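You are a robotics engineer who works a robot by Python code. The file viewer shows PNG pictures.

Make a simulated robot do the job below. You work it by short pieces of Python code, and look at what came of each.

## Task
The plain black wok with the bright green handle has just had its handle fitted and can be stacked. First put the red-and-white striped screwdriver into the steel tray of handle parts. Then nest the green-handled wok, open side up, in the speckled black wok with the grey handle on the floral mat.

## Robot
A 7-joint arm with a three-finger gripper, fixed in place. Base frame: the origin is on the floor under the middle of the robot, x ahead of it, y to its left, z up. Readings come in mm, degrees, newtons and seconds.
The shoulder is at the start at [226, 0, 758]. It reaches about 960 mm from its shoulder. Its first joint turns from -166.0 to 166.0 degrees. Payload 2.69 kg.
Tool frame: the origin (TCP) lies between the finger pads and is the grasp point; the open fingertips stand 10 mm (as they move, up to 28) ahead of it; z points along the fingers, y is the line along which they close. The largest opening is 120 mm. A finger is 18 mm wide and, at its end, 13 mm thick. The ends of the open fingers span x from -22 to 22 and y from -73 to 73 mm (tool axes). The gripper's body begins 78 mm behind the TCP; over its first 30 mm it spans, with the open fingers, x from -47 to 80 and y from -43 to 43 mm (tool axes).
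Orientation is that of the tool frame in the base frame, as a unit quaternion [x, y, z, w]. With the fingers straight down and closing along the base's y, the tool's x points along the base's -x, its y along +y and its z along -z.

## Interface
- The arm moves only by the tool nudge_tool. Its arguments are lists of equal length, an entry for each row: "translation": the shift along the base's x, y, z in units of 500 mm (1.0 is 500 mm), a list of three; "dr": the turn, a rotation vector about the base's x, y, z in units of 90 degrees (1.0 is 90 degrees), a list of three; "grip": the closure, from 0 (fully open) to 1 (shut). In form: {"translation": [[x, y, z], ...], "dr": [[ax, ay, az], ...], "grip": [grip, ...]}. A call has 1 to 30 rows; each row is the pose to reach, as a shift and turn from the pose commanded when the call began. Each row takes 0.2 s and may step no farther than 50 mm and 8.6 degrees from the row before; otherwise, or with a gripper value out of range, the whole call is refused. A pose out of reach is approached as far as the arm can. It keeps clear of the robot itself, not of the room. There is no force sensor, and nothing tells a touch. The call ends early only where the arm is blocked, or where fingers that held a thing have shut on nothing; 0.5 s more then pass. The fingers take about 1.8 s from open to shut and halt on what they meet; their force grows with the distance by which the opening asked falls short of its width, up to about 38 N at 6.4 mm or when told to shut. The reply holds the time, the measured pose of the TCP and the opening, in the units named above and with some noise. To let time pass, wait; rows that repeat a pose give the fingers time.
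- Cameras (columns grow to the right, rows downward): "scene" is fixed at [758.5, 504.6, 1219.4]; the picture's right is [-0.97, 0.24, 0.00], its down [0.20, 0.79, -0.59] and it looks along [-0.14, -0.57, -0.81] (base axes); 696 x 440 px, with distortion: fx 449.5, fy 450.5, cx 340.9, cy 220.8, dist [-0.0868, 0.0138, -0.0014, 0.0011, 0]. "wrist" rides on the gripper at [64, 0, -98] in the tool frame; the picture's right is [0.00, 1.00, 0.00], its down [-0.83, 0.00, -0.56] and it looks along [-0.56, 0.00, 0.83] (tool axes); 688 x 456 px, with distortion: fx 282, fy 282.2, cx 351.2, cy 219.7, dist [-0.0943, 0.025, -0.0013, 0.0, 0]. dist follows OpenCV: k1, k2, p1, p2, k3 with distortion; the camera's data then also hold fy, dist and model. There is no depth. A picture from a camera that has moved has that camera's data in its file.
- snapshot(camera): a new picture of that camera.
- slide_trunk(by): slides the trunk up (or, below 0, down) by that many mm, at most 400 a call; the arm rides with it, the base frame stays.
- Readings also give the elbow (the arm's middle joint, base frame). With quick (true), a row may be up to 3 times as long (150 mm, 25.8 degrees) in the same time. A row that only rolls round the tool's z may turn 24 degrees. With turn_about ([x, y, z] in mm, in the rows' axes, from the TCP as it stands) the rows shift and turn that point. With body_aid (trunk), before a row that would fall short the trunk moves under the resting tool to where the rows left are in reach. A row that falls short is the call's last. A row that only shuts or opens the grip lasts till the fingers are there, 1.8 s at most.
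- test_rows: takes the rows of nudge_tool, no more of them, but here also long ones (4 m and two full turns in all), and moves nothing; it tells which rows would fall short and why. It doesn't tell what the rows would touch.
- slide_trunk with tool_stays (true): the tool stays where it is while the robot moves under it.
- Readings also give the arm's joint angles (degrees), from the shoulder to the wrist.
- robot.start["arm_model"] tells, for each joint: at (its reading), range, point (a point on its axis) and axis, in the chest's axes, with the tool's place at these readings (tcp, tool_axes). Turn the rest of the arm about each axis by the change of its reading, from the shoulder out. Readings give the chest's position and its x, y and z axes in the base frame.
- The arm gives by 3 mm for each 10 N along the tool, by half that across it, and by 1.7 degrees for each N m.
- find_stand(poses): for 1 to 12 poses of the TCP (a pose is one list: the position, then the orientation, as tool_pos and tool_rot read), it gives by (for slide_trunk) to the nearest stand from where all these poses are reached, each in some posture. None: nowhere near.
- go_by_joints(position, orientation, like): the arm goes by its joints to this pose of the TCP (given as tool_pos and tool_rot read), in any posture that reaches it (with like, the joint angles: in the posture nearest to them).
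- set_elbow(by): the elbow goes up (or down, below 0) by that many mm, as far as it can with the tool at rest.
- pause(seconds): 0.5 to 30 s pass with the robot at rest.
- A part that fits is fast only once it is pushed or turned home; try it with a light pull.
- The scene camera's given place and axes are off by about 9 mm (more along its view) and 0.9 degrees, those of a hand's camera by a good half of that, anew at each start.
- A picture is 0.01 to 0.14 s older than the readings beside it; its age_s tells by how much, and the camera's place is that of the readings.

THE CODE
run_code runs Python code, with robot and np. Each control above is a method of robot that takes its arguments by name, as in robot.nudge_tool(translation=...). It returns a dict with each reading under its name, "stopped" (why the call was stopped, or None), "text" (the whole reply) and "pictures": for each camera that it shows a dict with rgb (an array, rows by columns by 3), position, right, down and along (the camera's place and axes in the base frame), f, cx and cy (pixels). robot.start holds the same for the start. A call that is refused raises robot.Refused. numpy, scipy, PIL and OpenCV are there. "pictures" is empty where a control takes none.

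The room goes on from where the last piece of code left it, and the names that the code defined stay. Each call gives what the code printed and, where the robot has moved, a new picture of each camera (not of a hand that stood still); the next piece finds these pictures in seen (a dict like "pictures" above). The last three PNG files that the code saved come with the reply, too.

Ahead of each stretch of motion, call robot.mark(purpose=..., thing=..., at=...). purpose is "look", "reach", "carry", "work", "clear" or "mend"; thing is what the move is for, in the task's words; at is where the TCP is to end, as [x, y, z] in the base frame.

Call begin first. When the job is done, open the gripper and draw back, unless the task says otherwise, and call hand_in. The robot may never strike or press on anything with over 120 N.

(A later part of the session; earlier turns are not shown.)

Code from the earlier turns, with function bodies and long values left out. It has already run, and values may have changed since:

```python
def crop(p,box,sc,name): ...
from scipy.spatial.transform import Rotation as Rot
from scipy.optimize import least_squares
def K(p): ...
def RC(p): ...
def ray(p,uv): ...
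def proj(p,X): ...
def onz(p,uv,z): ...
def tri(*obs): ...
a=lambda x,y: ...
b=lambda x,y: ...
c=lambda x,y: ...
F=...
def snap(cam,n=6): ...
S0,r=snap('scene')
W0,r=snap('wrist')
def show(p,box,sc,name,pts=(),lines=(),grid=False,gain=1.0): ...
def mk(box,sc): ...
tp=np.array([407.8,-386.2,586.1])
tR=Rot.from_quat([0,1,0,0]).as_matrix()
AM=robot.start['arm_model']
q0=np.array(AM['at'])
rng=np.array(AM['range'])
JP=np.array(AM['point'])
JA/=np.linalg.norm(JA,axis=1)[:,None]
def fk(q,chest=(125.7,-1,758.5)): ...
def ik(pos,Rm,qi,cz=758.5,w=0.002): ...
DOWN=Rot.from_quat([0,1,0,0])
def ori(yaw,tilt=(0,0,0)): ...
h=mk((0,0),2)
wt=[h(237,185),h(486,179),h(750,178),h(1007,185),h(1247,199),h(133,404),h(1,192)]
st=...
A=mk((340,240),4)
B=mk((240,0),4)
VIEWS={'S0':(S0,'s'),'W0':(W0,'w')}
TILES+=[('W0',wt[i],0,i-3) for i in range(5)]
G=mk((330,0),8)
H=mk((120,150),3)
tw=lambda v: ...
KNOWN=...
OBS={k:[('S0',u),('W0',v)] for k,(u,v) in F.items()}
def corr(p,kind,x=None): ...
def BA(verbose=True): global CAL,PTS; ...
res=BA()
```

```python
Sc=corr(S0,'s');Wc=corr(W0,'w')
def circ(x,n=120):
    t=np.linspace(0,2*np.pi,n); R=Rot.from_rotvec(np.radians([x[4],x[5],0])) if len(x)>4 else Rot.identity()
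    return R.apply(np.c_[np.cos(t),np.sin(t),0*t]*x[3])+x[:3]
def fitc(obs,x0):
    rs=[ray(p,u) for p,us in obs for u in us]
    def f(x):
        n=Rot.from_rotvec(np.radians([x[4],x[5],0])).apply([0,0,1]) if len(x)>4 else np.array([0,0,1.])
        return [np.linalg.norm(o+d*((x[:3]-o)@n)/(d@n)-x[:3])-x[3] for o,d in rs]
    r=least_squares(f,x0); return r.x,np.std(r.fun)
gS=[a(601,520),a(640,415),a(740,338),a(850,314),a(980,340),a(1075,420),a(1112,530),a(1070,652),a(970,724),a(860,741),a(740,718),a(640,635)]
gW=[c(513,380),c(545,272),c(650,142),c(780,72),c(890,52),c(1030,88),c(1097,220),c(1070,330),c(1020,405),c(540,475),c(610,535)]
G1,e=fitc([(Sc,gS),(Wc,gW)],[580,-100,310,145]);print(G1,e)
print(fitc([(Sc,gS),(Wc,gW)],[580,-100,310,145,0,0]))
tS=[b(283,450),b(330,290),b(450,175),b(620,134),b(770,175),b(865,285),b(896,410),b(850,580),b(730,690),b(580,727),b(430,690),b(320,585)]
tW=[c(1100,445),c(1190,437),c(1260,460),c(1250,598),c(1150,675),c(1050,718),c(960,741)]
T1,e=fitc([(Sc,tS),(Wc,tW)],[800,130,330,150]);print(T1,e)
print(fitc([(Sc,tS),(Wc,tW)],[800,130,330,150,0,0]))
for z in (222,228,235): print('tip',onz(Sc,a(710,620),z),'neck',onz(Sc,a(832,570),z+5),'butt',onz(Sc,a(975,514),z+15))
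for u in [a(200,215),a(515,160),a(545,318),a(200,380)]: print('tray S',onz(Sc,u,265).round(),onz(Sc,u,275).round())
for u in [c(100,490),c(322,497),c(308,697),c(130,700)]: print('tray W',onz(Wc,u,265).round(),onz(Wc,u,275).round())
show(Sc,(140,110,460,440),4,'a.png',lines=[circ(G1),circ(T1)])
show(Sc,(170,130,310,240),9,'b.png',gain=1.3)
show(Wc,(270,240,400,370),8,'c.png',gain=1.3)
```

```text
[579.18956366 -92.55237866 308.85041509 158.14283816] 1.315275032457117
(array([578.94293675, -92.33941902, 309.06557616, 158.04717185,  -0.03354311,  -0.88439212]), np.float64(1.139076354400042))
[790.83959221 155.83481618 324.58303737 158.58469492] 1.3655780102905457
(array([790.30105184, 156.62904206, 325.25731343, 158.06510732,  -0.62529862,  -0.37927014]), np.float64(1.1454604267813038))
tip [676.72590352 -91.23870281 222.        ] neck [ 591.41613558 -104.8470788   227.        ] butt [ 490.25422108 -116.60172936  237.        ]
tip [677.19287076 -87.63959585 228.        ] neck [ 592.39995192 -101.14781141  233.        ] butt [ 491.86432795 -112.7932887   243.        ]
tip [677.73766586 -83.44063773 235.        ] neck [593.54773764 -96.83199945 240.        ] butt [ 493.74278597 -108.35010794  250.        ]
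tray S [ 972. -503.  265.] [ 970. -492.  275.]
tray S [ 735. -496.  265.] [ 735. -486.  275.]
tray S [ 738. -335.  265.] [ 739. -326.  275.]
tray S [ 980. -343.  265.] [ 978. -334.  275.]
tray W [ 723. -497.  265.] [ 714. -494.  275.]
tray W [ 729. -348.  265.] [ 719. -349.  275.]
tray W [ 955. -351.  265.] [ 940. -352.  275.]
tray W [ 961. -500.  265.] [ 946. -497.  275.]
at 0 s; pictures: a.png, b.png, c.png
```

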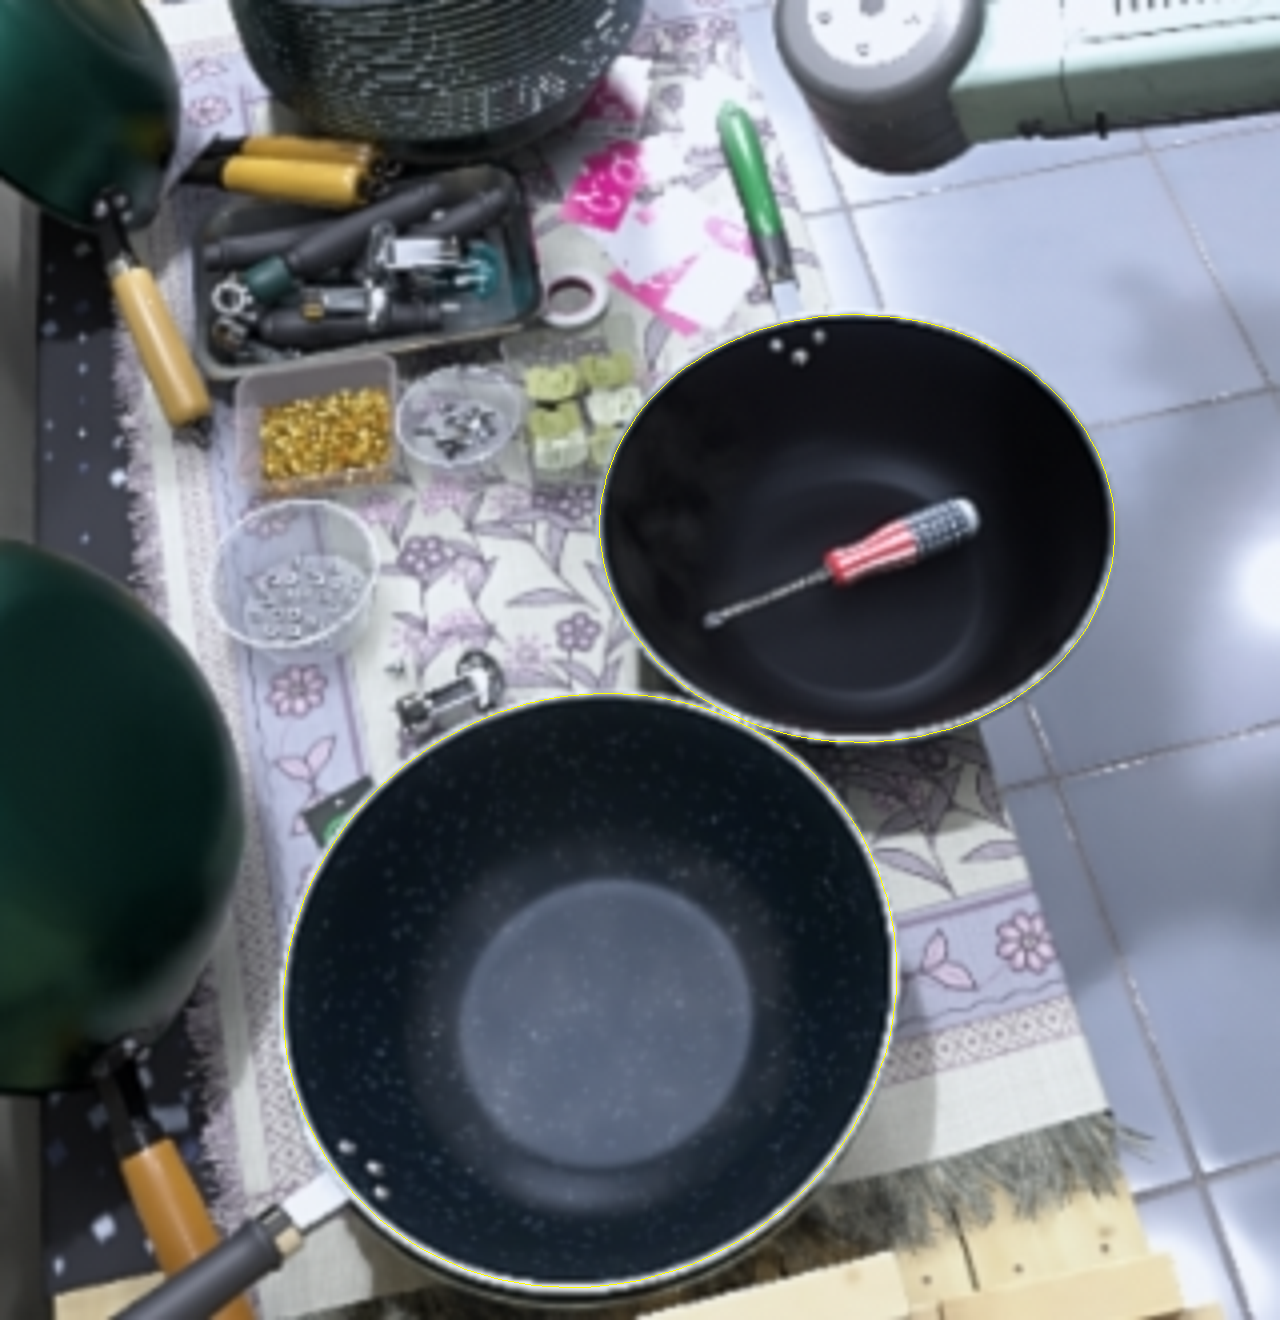

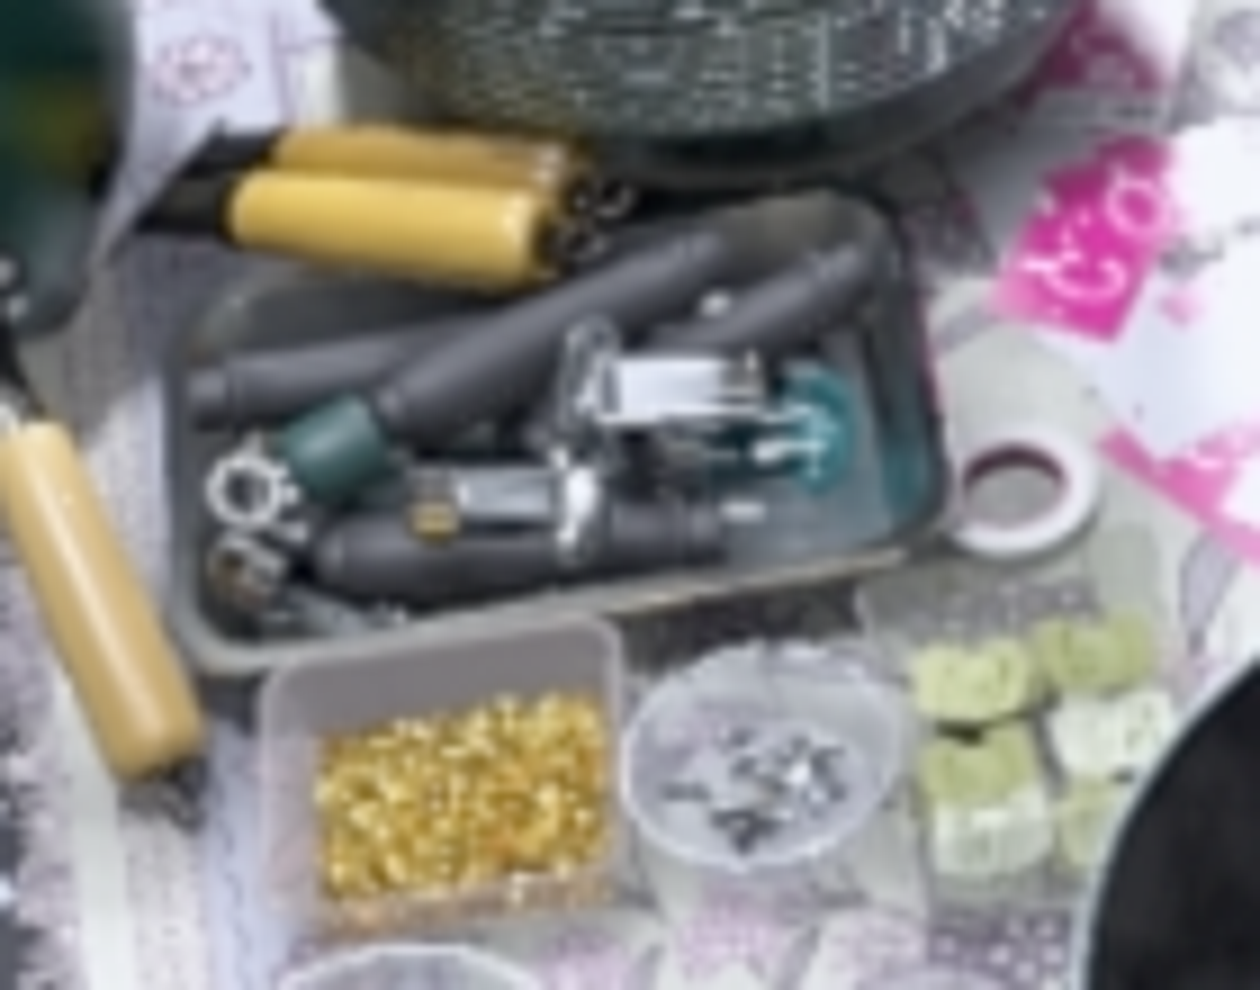

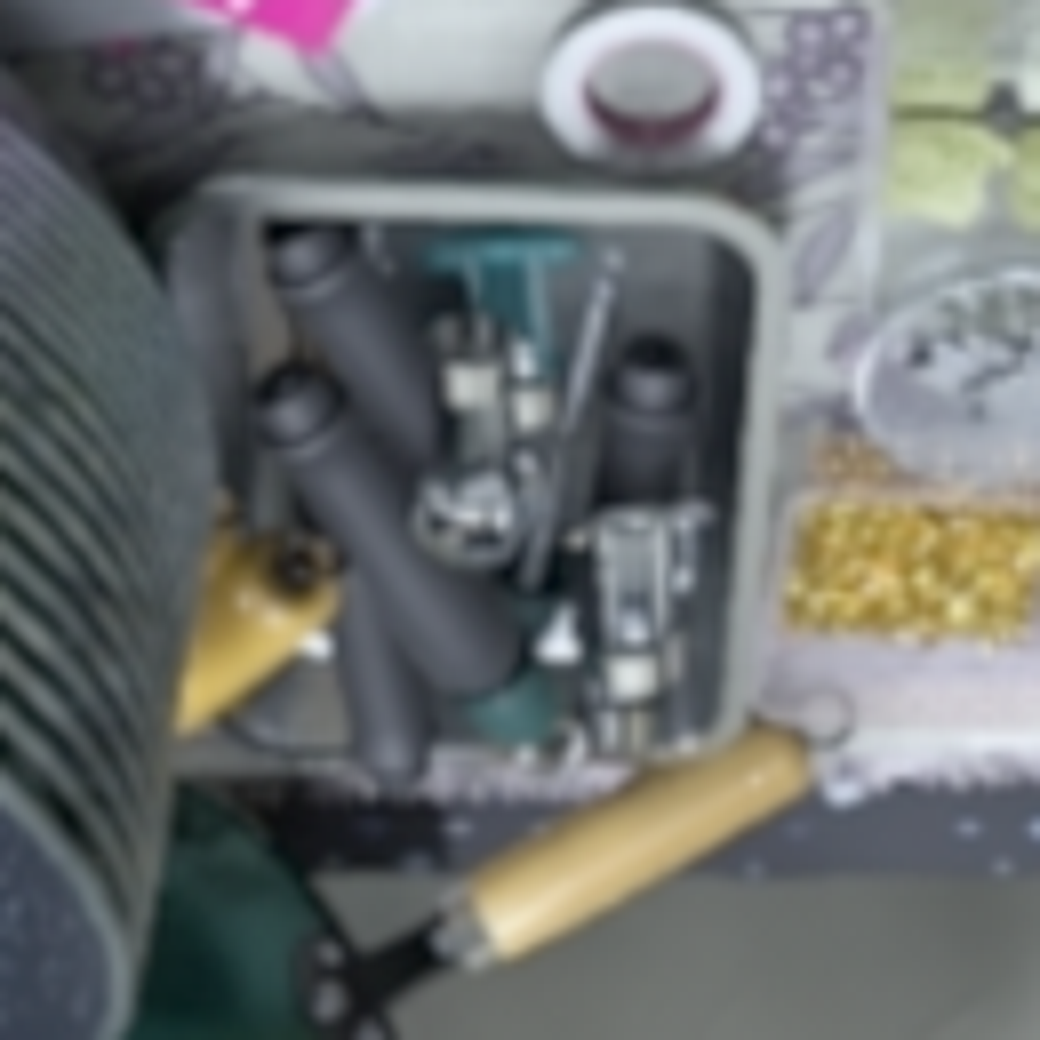

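```python
kS=[h(387,185),h(420,135),h(480,110),h(540,104),h(585,118),h(598,150),h(560,193),h(490,218),h(430,219)]
kW=[h(370,587),h(450,607),h(530,655),h(570,715),h(550,753),h(480,762),h(400,750)]
K1,e=fitc([(Sc,kS),(Wc,kW)],[760,-680,430,150]);print('stack',K1,e)
def postures(pos,R,cz,n=40):
    rs=np.random.RandomState(0);out=[]
    for i in range(n):
        q,e=ik(np.array(pos,float),R.as_matrix(),rng[:,0]+rs.rand(7)*(rng[:,1]-rng[:,0]),cz)
        if e<.5: out.append((np.min(np.minimum(q-rng[:,0],rng[:,1]-q)),q))
    return sorted(out,key=lambda t:-t[0])
for cz in (600,680,758):
  for nm,pos,R in [('sd',[530,-106,255],ori(9,(0,-10,0))),('tray',[790,-395,300],ori(0,(0,-18,0))),('h50',[578,-320,315],ori(-90,(50,0,0))),('h60',[578,-320,315],ori(-90,(60,0,0)))]:
    o=postures(pos,R,cz,25)
    print(cz,nm,len(o))
    for m,q in o[:3]: print('    ',round(m),q.round(),fk(q,(125.7,-1,cz))[2][3].round())
```

```text
stack [ 755.25733093 -634.71010246  427.20547908  139.84186994] 13.12644074603286
600 sd 15
     6 [  92.   88. -112.  141.   63.  -72.   45.] [ 247. -361.  571.]
     6 [-56.  64. 105. 141. 128. 100.  87.] [431. 247. 435.]
     6 [-54.  73. 108. 141. -56. -92. -98.] [455. 254. 486.]
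600 tray 17
     25 [  5.  73.  76.  69. -52. -90. -70.] [567. -67. 500.]
     24 [ 65.  59. -51.  69.  49. -91. -14.] [ 387. -279.  434.]
     21 [  7.  68.  68.  69. 136.  94. 114.] [557. -74. 475.]
600 h50 12
     26 [  87.   93. -116.   71.  -32.   89. -120.] [ 274. -360.  602.]
     16 [  91.   78.  -94.   71.  -53.   99. -108.] [ 252. -353.  522.]
     0 [ -90.  -66.  103.   71.  -68.  109. -102.] [ 257. -333.  461.]
600 h60 12
     16 [  86.   85. -111.   62.  -31.   99. -120.] [ 283. -356.  558.]
     7 [  88.   72.  -88.   62.  -52.  108. -109.] [ 270. -342.  487.]
     0 [ -92.  -66.  101.   62.  -60.  112. -106.] [ 273. -331.  460.]
680 sd 15
     12 [  91.   81. -123.  135.   51.  -68.   45.] [ 252. -353.  602.]
     12 [-53.  71. 120. 135. -45. -84. -98.] [450. 249. 545.]
     12 [ -44.   86.  126.  135.  -50.  -71. -111.] [505. 224. 633.]
680 tray 18
     42 [  6.  78.  98.  64. -65. -73. -76.] [572. -73. 603.]
     32 [  7.  66.  77.  64. -46. -83. -69.] [551. -74. 540.]
     31 [ 63.  53. -50.  64.  44. -84. -19.] [ 385. -257.  481.]
680 h50 12
     28 [  85.   84. -117.   64.  -37.   87. -124.] [ 289. -353.  626.]
     26 [  84.   86. -121.   64.  -34.   86. -125.] [ 295. -353.  637.]
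     0 [  85.   53.  -64.   64.  -88.  115. -109.] [ 282. -293.  474.]
680 h60 12
     17 [  82.   78. -114.   52.  -34.   98. -127.] [ 309. -342.  591.]
     0 [  83.   57.  -71.   52.  -75.  115. -114.] [ 299. -303.  494.]
     0 [ -96.  -66.   90.   52.  -57.  107. -118.] [ 294. -325.  534.]
758 sd 18
     19 [-33. -24.  42. 125.  17. -96. -10.] [134. -88. 419.]
     18 [-52.  67. 129. 125. -37. -76. -98.] [445. 236. 595.]
     17 [-49.  71. 130. 125. 141.  73.  77.] [465. 231. 617.]
758 tray 19
     41 [ 11.  75. 106.  55. -68. -63. -76.] [559. -98. 656.]
     40 [ 10.  60.  77.  55. -42. -75. -67.] [531. -91. 587.]
     39 [ 59.  49. -46.  55.  40. -76. -24.] [ 394. -234.  538.]
758 h50 14
     28 [  80.   76. -119.   52.  -40.   87. -130.] [ 316. -335.  653.]
     25 [  79.   77. -122.   52.  -37.   86. -131.] [ 320. -336.  659.]
     3 [  80.   49.  -62.   52.   84. -112.   60.] [ 304. -274.  534.]
758 h60 14
     13 [  74.   68. -112.   34.  -40.  102. -135.] [ 350. -307.  611.]
     11 [  75.   64. -100.   34.  -52.  104. -133.] [ 344. -303.  597.]
     9 [  75.   62.  -93.   34.  -58.  106. -131.] [ 342. -299.  589.]
at 0 s; pictures: none, as the robot has not moved
```

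```python
K1,e=fitc([(Sc,kS),(Wc,kW)],[760,-680,430,150,0,0]);print('stack',K1,e)
Rsd=Rot.from_euler('z',8.6,degrees=True)*ori(0,(0,-10,0))
gsd=np.array([530,-106,256.]); pre=gsd-Rsd.apply([0,0,150])
print(pre)
for seed in ([91,81,-123,125,51,-68,45],[85,70,-100,125,51,-68,45],[80,50,-80,125,51,-80,45]):
    q,e=ik(pre,Rsd.as_matrix(),np.array(seed,float)); print(q.round(),e)
    for t in np.linspace(0,1,9):
        p,R,J=fk(q0+(q-q0)*t); print('   ',p.round(),R[:,2].round(2),J[3].round())
show(Sc,(140,10,460,240),4,'a.png',lines=[circ(K1)])
```

```text
stack [ 758.84120315 -641.40442229  424.23702683  155.94919435    5.23970531    5.10915995] 3.4194008450527136
[ 504.24563844 -109.89498098  403.72116295]
[  97.   88. -116.  144.   61.  -70.   43.] 2.5070304250966718e-05
    [ 408. -387.  586.] [ 0.  0. -1.] [564. -97. 672.]
    [ 394. -481.  764.] [ 0.1  -0.61 -0.79] [ 547. -153.  694.]
    [ 397. -476.  969.] [ 0.14 -0.95 -0.27] [ 522. -203.  712.]
    [ 456. -376. 1123.] [ 0.27 -0.93  0.26] [ 490. -246.  726.]
    [ 575. -241. 1155.] [ 0.55 -0.67  0.51] [ 451. -283.  733.]
    [ 704. -142. 1040.] [ 0.85 -0.4   0.34] [ 404. -315.  736.]
    [ 760. -113.  817.] [ 0.96 -0.25 -0.16] [ 349. -340.  735.]
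    [ 687. -123.  574.] [ 0.7  -0.16 -0.7 ] [ 286. -357.  731.]
    [ 504. -110.  404.] [ 0.17  0.03 -0.98] [ 215. -361.  728.]
[ 100.   81. -114.  144.   59.  -76.   40.] 3.080601998683179e-05
    [ 408. -387.  586.] [ 0.  0. -1.] [564. -97. 672.]
    [ 392. -480.  756.] [ 0.09 -0.59 -0.8 ] [ 545. -155.  689.]
    [ 396. -481.  950.] [ 0.13 -0.94 -0.32] [ 518. -206.  702.]
    [ 456. -396. 1095.] [ 0.25 -0.95  0.18] [ 484. -250.  711.]
    [ 573. -279. 1124.] [ 0.53 -0.74  0.42] [ 442. -288.  714.]
    [ 696. -191. 1016.] [ 0.82 -0.5   0.27] [ 393. -318.  712.]
    [ 748. -157.  805.] [ 0.92 -0.35 -0.19] [ 335. -342.  706.]
    [ 678. -148.  571.] [ 0.67 -0.22 -0.71] [ 270. -355.  698.]
    [ 504. -110.  404.] [ 0.17  0.03 -0.98] [ 198. -355.  690.]
[ 105.   68. -110.  144.   56.  -88.   32.] 6.963386235529297e-05
    [ 408. -387.  586.] [ 0.  0. -1.] [564. -97. 672.]
    [ 387. -477.  741.] [ 0.07 -0.55 -0.83] [ 541. -158.  678.]
    [ 392. -488.  910.] [ 0.1  -0.9  -0.42] [ 510. -211.  681.]
    [ 452. -432. 1032.] [ 0.21 -0.98  0.01] [ 470. -256.  679.]
    [ 561. -350. 1053.] [ 0.46 -0.86  0.22] [ 423. -292.  672.]
    [ 669. -282.  954.] [ 0.72 -0.69  0.09] [ 368. -319.  660.]
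    [ 711. -239.  766.] [ 0.8  -0.52 -0.3 ] [ 307. -335.  645.]
    [ 651. -192.  556.] [ 0.6  -0.3  -0.74] [ 241. -338.  628.]
    [ 504. -110.  404.] [ 0.17  0.03 -0.98] [ 171. -326.  611.]
at 0 s; pictures: a.png
```

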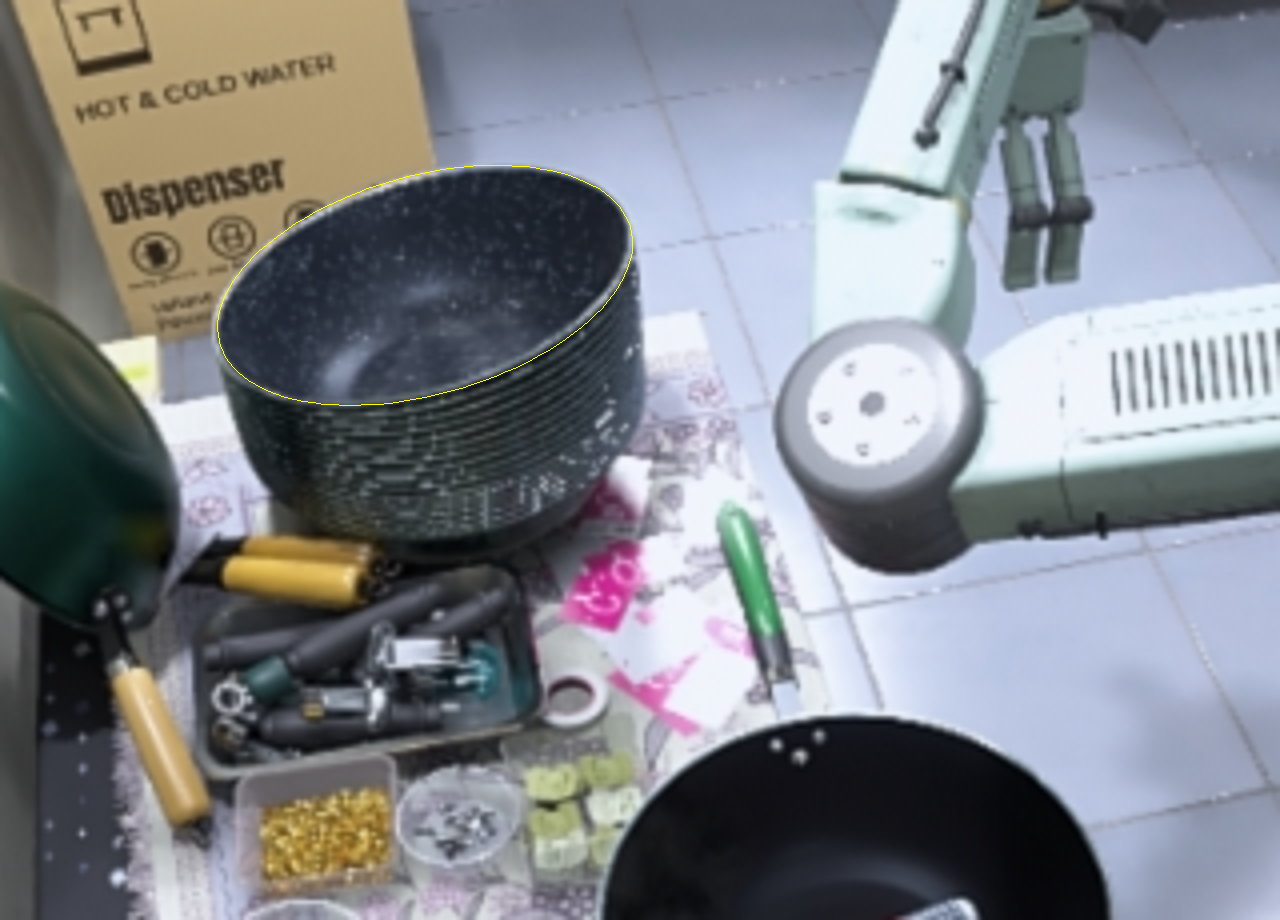

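```python
from scipy.spatial.transform import Slerp
CP=np.array([407.8,-386.2,586.1]); CR=DOWN; CG=0.0
def rows_of(poses):
    return dict(translation=[list((np.array(p)-CP)/500) for p,R,g in poses],dr=[list(np.degrees((R*CR.inv()).as_rotvec())/90) for p,R,g in poses],grip=[float(g) for p,R,g in poses])
def hori(tilt,yaw=0): return Rot.from_euler('z',yaw,degrees=True)*ori(-90,(tilt,0,0))
Rt=ori(0,(0,-18,0))
base=[(pre,Rsd,.5),(gsd,Rsd,.5),([540,-106,370],Rsd,1),([790,-395,370],Rt,1),([790,-395,300],Rt,1),([760,-395,400],Rt,.5)]
print(robot.test_rows(**rows_of(base))['text'])
for t in (30,40,50,55,60):
    ps=base+[([578,-335,380],hori(t),.5),([578,-320,315],hori(t),.5),([578,-320,450],hori(t),1),([677,-41,450],hori(t,-30),1),([677,-41,345],hori(t,-30),1)]
    print(t,robot.test_rows(**rows_of(ps))['text'])
```

```text
every row is in reach
30 every row is in reach
40 every row is in reach
50 every row is in reach
55 every row is in reach
60 every row is in reach
at 0 s; pictures: scene, wrist
```

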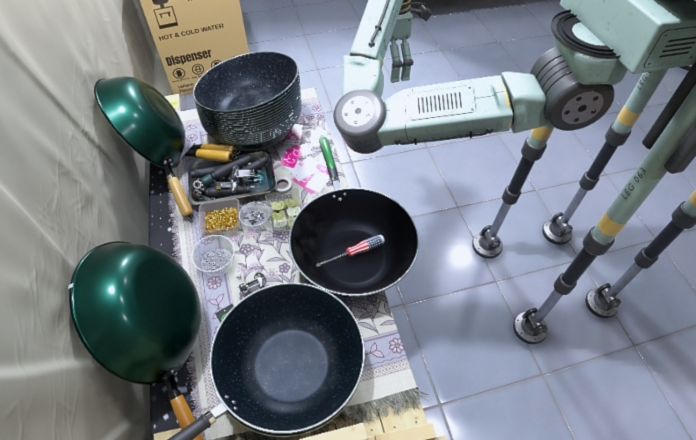

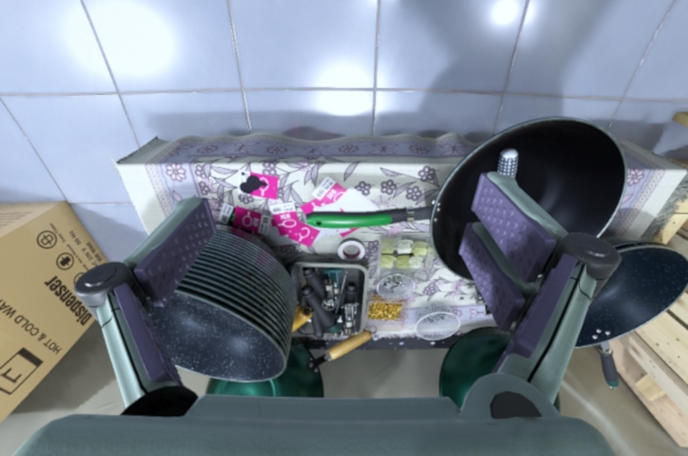

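```python
from scipy.ndimage import gaussian_filter1d
LOG=[]
def plan(wps,v=40,w=7,smooth=0.0,minrows=2):
    P=[CP]+[np.array(p,float) for p,R,g in wps]; Rs=[CR]+[R for p,R,g in wps]; Gs=[CG]+[g for p,R,g in wps]
    L=[max(np.linalg.norm(P[i+1]-P[i])/v,np.degrees((Rs[i+1]*Rs[i].inv()).magnitude())/w,1e-3) for i in range(len(wps))]
    s=np.r_[0,np.cumsum(L)]; n=max(minrows,int(np.ceil(s[-1]+1.6)))
    wt_=np.ones(n)
    if n>=3: wt_[0]=.45; wt_[-1]=.35
    if n>=5: wt_[1]=.85; wt_[-2]=.75
    u=np.clip(np.cumsum(wt_)/wt_.sum()*s[-1],0,s[-1])
    P=np.array(P); sl=Slerp(s,Rot.concatenate(Rs))
    pos=lambda t:np.array([np.interp(t,s,P[:,k]) for k in range(3)])
    out=[]
    for t in u:
        hh=min(smooth,t,s[-1]-t)
        out.append((np.mean([pos(t+d) for d in np.linspace(-hh,hh,9)],0),sl(t),float(np.interp(t,s,Gs))))
    return out
def run(poses,**kw):
    global CP,CR,CG,LAST
    for i in range(0,len(poses),30):
        ch=poses[i:i+30]
        r=robot.nudge_tool(**rows_of(ch),**kw); LAST=r; LOG.append(r)
        CP,CR,CG=np.array(ch[-1][0]),ch[-1][1],ch[-1][2]
        print(r['text'])
        e=np.array(r['tool_pos'])-CP; er=np.degrees((Rot.from_quat(r['tool_rot'])*CR.inv()).as_rotvec())
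        print('err',e.round(1),er.round(1))
        if r['stopped'] or np.linalg.norm(e)>15: raise RuntimeError('stopped '+str(r['stopped']))
    return r
pre=gsd-Rsd.apply([0,0,105])
ps=plan([(pre,Rsd,.45)],v=45)
print(len(ps),robot.test_rows(**rows_of(ps))['text'])
robot.mark(purpose='reach',thing='red-and-white striped screwdriver',at=list(gsd))
r=run(ps)
```

```text
10 every row is in reach
clock: 2.5
tool_pos: [510.7, -106.4, 360.6]
tool_rot: [-0.075, 0.993, 0.005, 0.087]
opening: 65.5
joint angles: [-45.1, 84.1, 121.4, 139.5, -51.8, -78.2, -110.7]
elbow: [501.9, 230.9, 701.1]
joints allow a turn about the tool's z of: [310.0, -100.0]
trunk travel left (down, up): [-335.0, 278.0]
chest position: [125.9, 0.5, 756.0]
chest axes: [[1.0, 0.0, 0.0], [0.0, 1.0, 0.0], [0.0, 0.0, 1.0]]
err [-1.3  2.3  1.2] [-0.2 -0.   0. ]
at 2 s; pictures: scene, wrist
```

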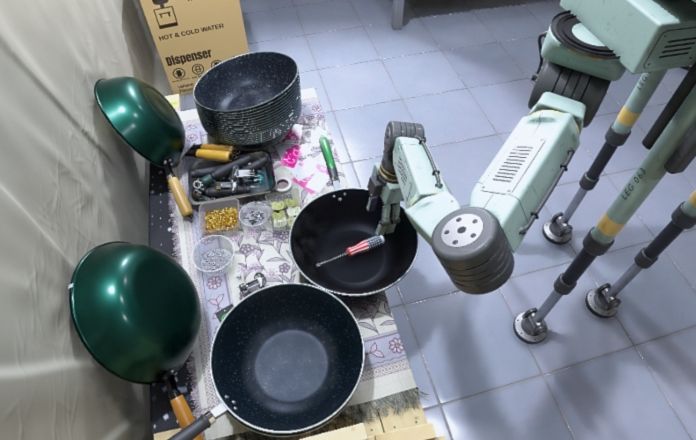

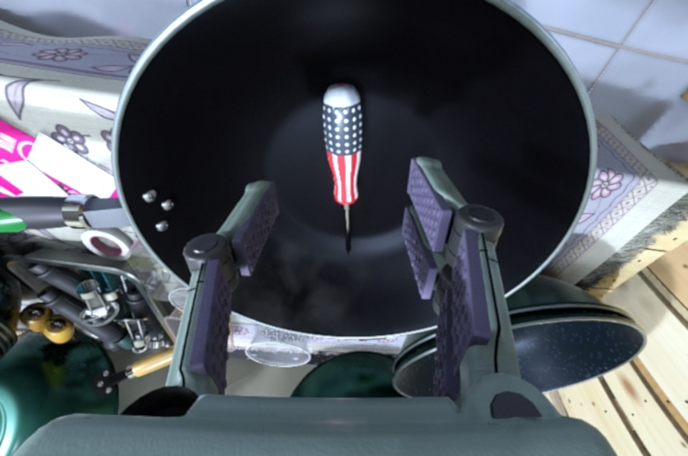

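```python
S1,W1=seen['scene'],seen['wrist']
print({k:v for k,v in W1.items() if k!='rgb'})
show(W1,(280,60,420,270),5,'a.png',gain=1.4)
show(W1,(0,150,240,400),5,'b.png',gain=1.2)
show(S1,(300,150,430,280),8,'c.png',gain=1.3)
```

```text
{'position': array([ 431.1, -120. ,  447.2]), 'right': array([-0.1528,  0.9883, -0.003 ]), 'down': array([0.7132, 0.1123, 0.6919]), 'along': array([ 0.6842,  0.1036, -0.722 ]), 'f': 282.0, 'cx': 351.2, 'cy': 219.7, 'fy': 282.2, 'dist': array([-0.0943,  0.025 , -0.0013,  0.    ,  0.    ]), 'model': 'radial', 'age_s': 0.038}
at 2 s; pictures: a.png, b.png, c.png
```

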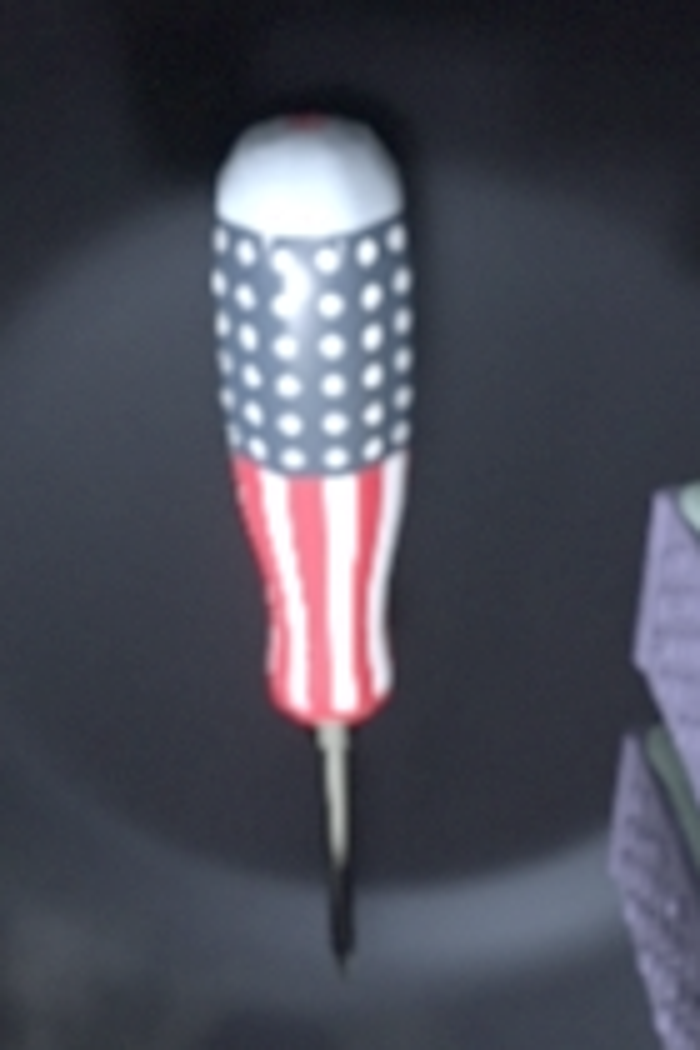

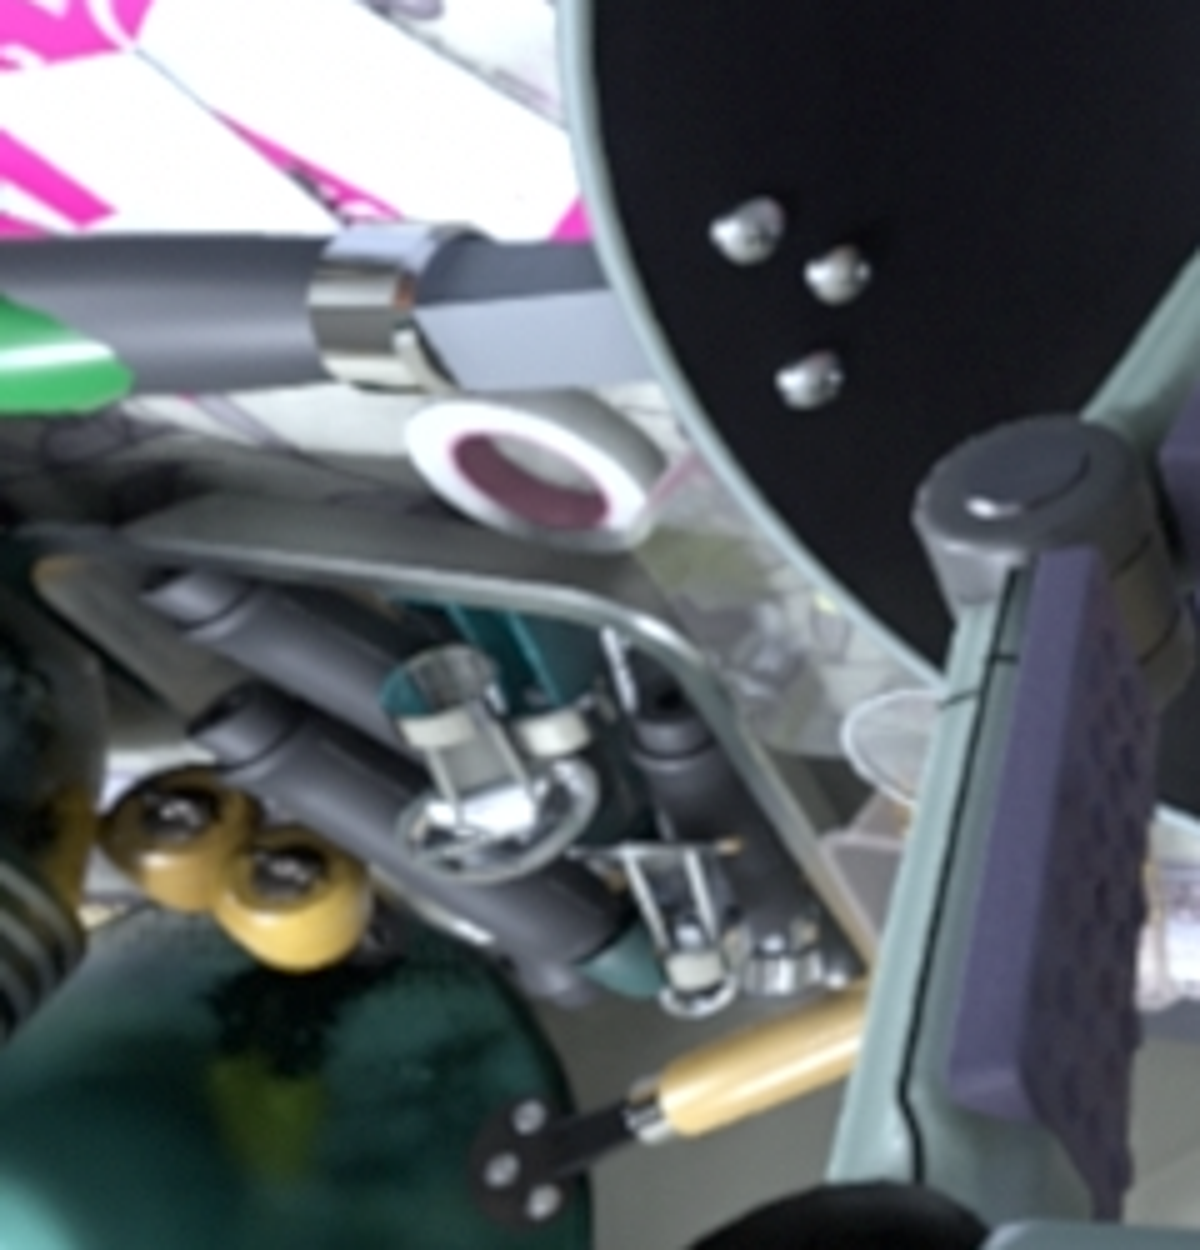

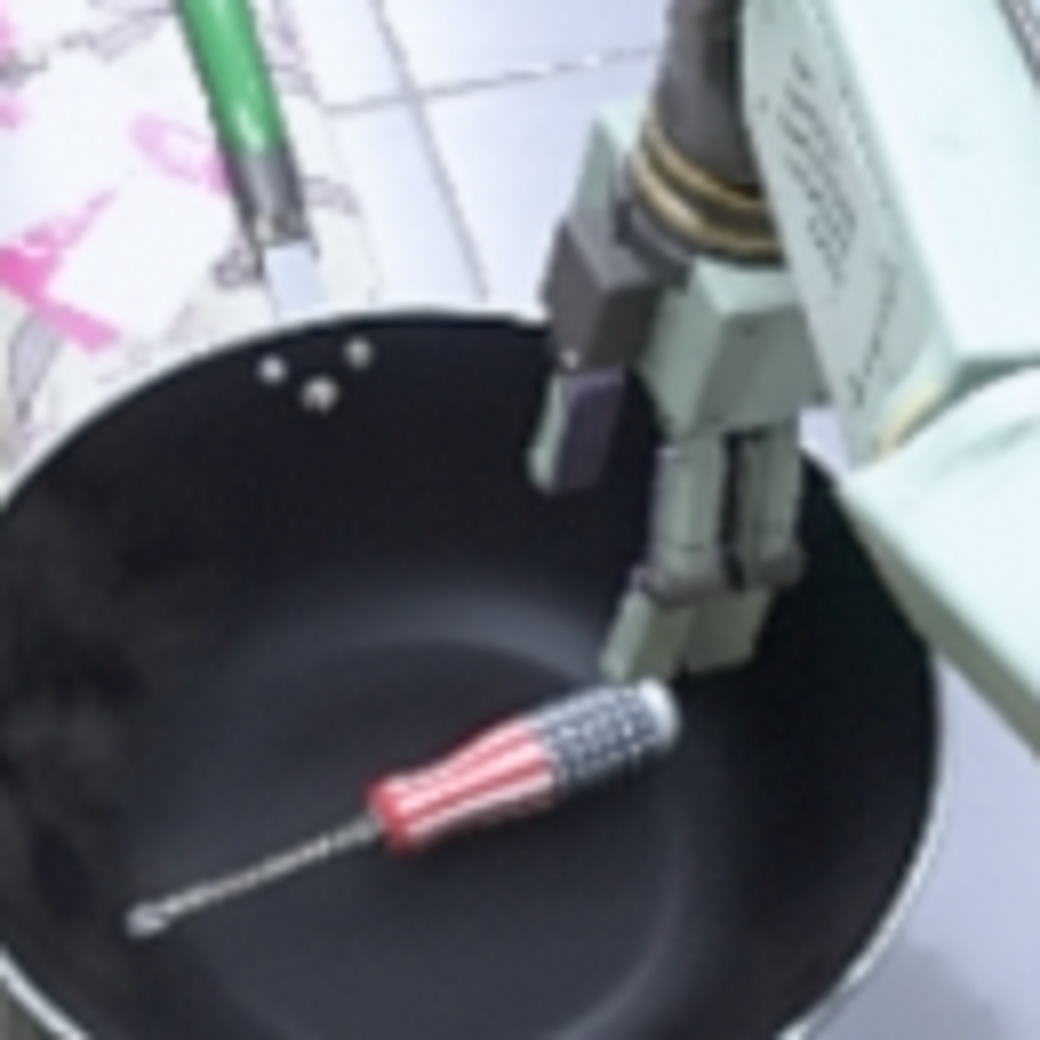

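```python
d1=mk((280,60),5);e1=mk((0,150),5);s1=mk((300,150),8)
VIEWS['W1']=(W1,'w')
OBS['rivet mid']=[('S0',s1(319,394)),('W0',c(536,327)),('W1',e1(838,274))]
OBS['rivet l']=[('S0',s1(272,370)),('W0',c(527,358)),('W1',e1(811,380))]
OBS['rivet r']=[('S0',s1(359,352)),('W1',e1(750,231))]
OBS['sd butt']=[('S0',s1(683,710)),('W1',d1(305,120))]
OBS['sd tip']=[('S0',s1(124,927)),('W1',d1(343,972))]
OBS['sd band']=[('S0',s1(541,750)),('W1',d1(321,440))]
OBS['tape'].append(('W1',e1(530,475)))
OBS['green end']=[('S0',s1(258,156)),('W0',c(396,357)),('W1',e1(131,378))]
OBS['cup'].append(('W1',(278,354)))
OBS['flower'].append(('W1',(606,183)))
res=BA()
Sc=corr(S0,'s');Wc=corr(W0,'w');W1c=corr(W1,'w')
gW1=[(114,130),(123,85),(155,37),(135,222),(175,275),(300,332),(400,332),(520,286),(575,220),(595,150),(580,80),(535,20)]
print(fitc([(Sc,gS),(Wc,gW)],[580,-100,310,145]))
G1,e=fitc([(Sc,gS),(Wc,gW)],[580,-100,310,145])
show(W1c,(0,0,688,456),2,'a.png',lines=[circ(G1),circ([G1[0],G1[1],223,76])],gain=1.5,pts=[PTS['sd butt'],PTS['sd tip'],PTS['sd band']])
print(np.linalg.norm(onz(W1c,d1(211,290),241)-onz(W1c,d1(414,285),241)))
```

```text
cal [  5.62   2.   -10.14   0.6   -0.41   0.79   5.63  -3.95  -3.21  -0.17   0.18   0.01 442.61 -22.03  -0.25 302.5 ] 
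sd [3.38 1.86 3.02 0.08 0.16 0.14 0.54 0.51 0.75 0.15 0.13 0.15 1.5  1.6  0.18 0.57] rms 0.6378470098170996
handle tip [ 579.1 -448.9  324.1] [2.2 1.6 2.9]
green end [ 582.5 -315.3  323.1] [1.3 1.4 1.1]
collar [ 579.4 -284.6  308.8] [1.8 1.4 2.4]
rivet mid [ 581.4 -233.7  289.1] [1.3 1.1 1.4]
rivet l [ 596.3 -238.3  298.1] [1.3 1.1 1.3]
sd butt [ 491.5 -112.4  240.4] [1.4 0.7 3.7]
tape [ 718.2 -377.6  232.8] [2.1 2.  1.9]
gold [ 907.7 -295.5  238.2] [2.7 2.4 3. ]
cup [ 931.7 -163.   267.8] [2.5 1.8 1.9]
smallcup [ 813.1 -277.1  247.1] [2.4 2.1 2.6]
rivet g1 [929.7 219.8 316.8] [2.5 2.5 2.4]
rivet g2 [918.4 230.8 308.1] [2.5 2.4 2.4]
rivet g3 [915.4 246.3 316.6] [2.5 2.4 2.4]
wood end [ 997.2 -327.2  246.4] [2.9 2.7 2.9]
wood top [1023.  -430.6  291.5] [3.2 2.8 3. ]
flower [545.5 171.3 223. ] [1.4 2.  1.6]
flower2 [ 853.9 -185.6  219.7] [2.4 2.2 2.7]
teal [ 777.  -418.4  237.4] [2.7 2.2 3. ]
rivet r [ 565.9 -237.7  298.2] [2.  1.9 2.3]
sd tip [685.  -78.7 233.6] [2.3 1.2 2.1]
sd band [ 539.4 -103.6  244.6] [1.6 0.8 2.7]
(array([580.87442949, -89.43529953, 309.41862301, 159.01794631]), np.float64(1.570963055677486))
30.767824530833128
at 2 s; pictures: a.png
```

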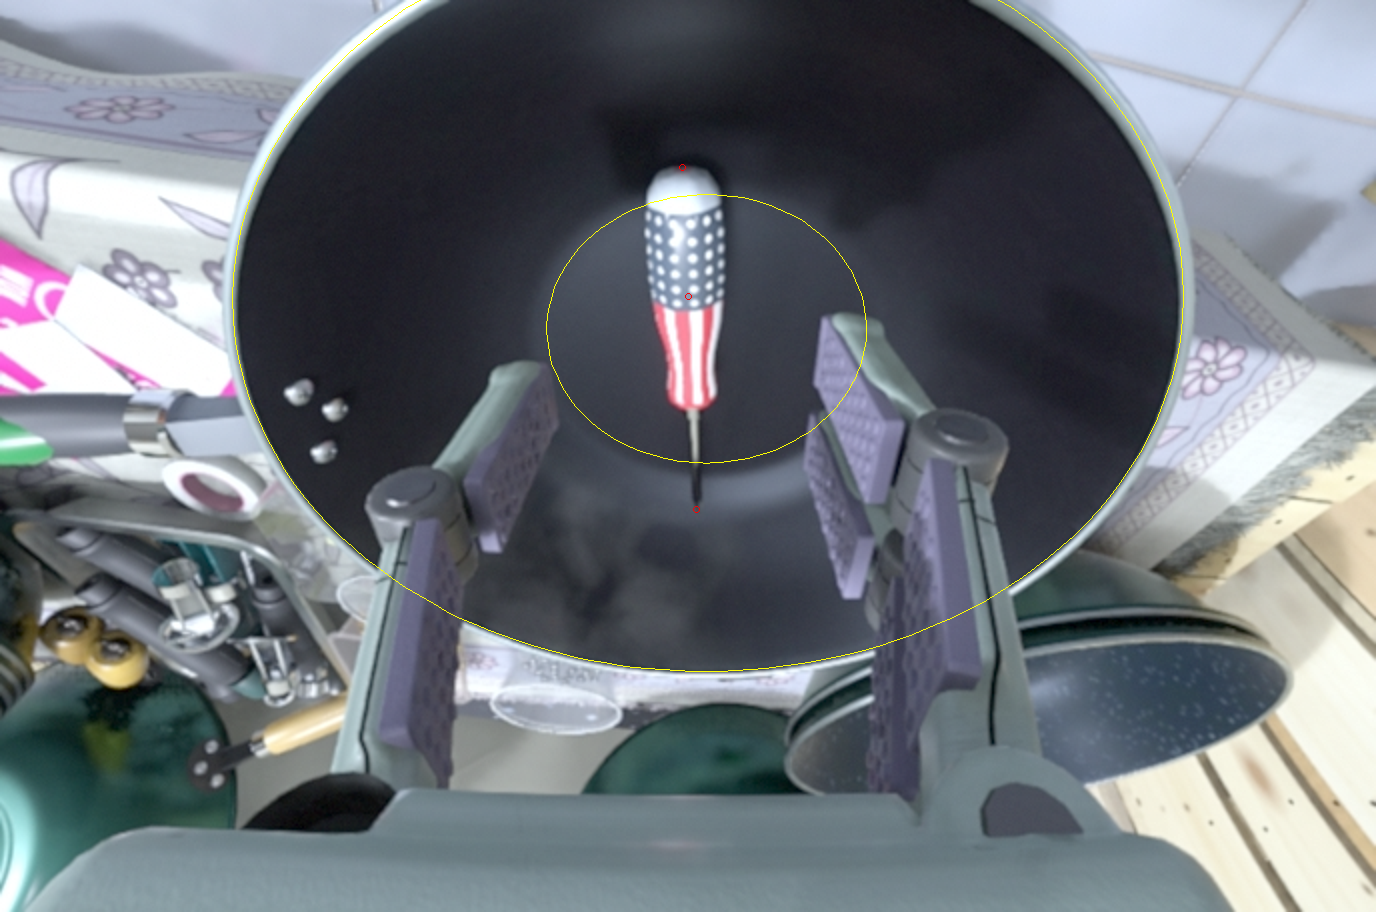

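```python
t0=mk((170,130),9);w0=mk((270,240),8)
for n,(u,v,w) in {'br1 ring':((745,385),(470,360),(440,700)),'br1 plate':((585,385),(468,515),(497,825)),'br2 plate':((570,505),(640,525),(660,850)),'br2 ring':((435,500),(630,700),(695,985)),
 'h3 near':((725,520),(652,360),(665,700)),'h2 near':((720,250),(295,390),(235,715)),'cap':((330,445),(515,705),(625,965)),'h1 near':((865,255),(305,245),(185,590)),'rod':((765,510),(612,260),(608,632)),'corner':((930,530),(750,225),(670,635)),'wood':((550,235),(303,560),(290,870))}.items():
    print(n,*tri((Sc,t0(*u)),(Wc,w0(*v)),(W1c,e1(*w))))
def rect(x0,x1,y0,y1,z):
    c_=np.array([[x0,y0,z],[x1,y0,z],[x1,y1,z],[x0,y1,z],[x0,y0,z]],float)
    return np.vstack([np.linspace(c_[i],c_[i+1],10) for i in range(4)])
TR=rect(733,975,-502,-342,260)
show(Sc,(170,130,310,240),8,'a.png',lines=[TR]);show(Wc,(270,240,400,370),7,'b.png',lines=[TR]);show(W1c,(0,200,240,400),5,'c.png',lines=[TR])
```

```text
br1 ring [ 798.9 -426.8  253.7] [1.1, 1.1, 0.4]
br1 plate [ 849.3 -428.6  265.8] [1.0, 1.3, 0.9]
br2 plate [ 858.2 -381.6  263.3] [1.5, 0.7, 2.1]
br2 ring [ 900.9 -378.9  286.9] [6.4, 6.2, 1.5]
h3 near [ 812.9 -378.1  240.7] [2.1, 0.7, 2.1]
h2 near [ 798.2 -474.4  266.1] [1.5, 0.4, 1.5]
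cap [ 930.3 -418.4  273.2] [1.3, 0.2, 1.2]
h1 near [ 752.5 -468.1  256.8] [2.2, 0.9, 2.7]
rod [ 796.7 -392.   225.8] [4.3, 6.3, 2.6]
corner [ 751.4 -349.1  251.8] [2.3, 3.3, 4.2]
wood [ 849.8 -475.5  284.8] [2.6, 2.2, 0.8]
at 2 s; pictures: a.png, b.png, c.png
```

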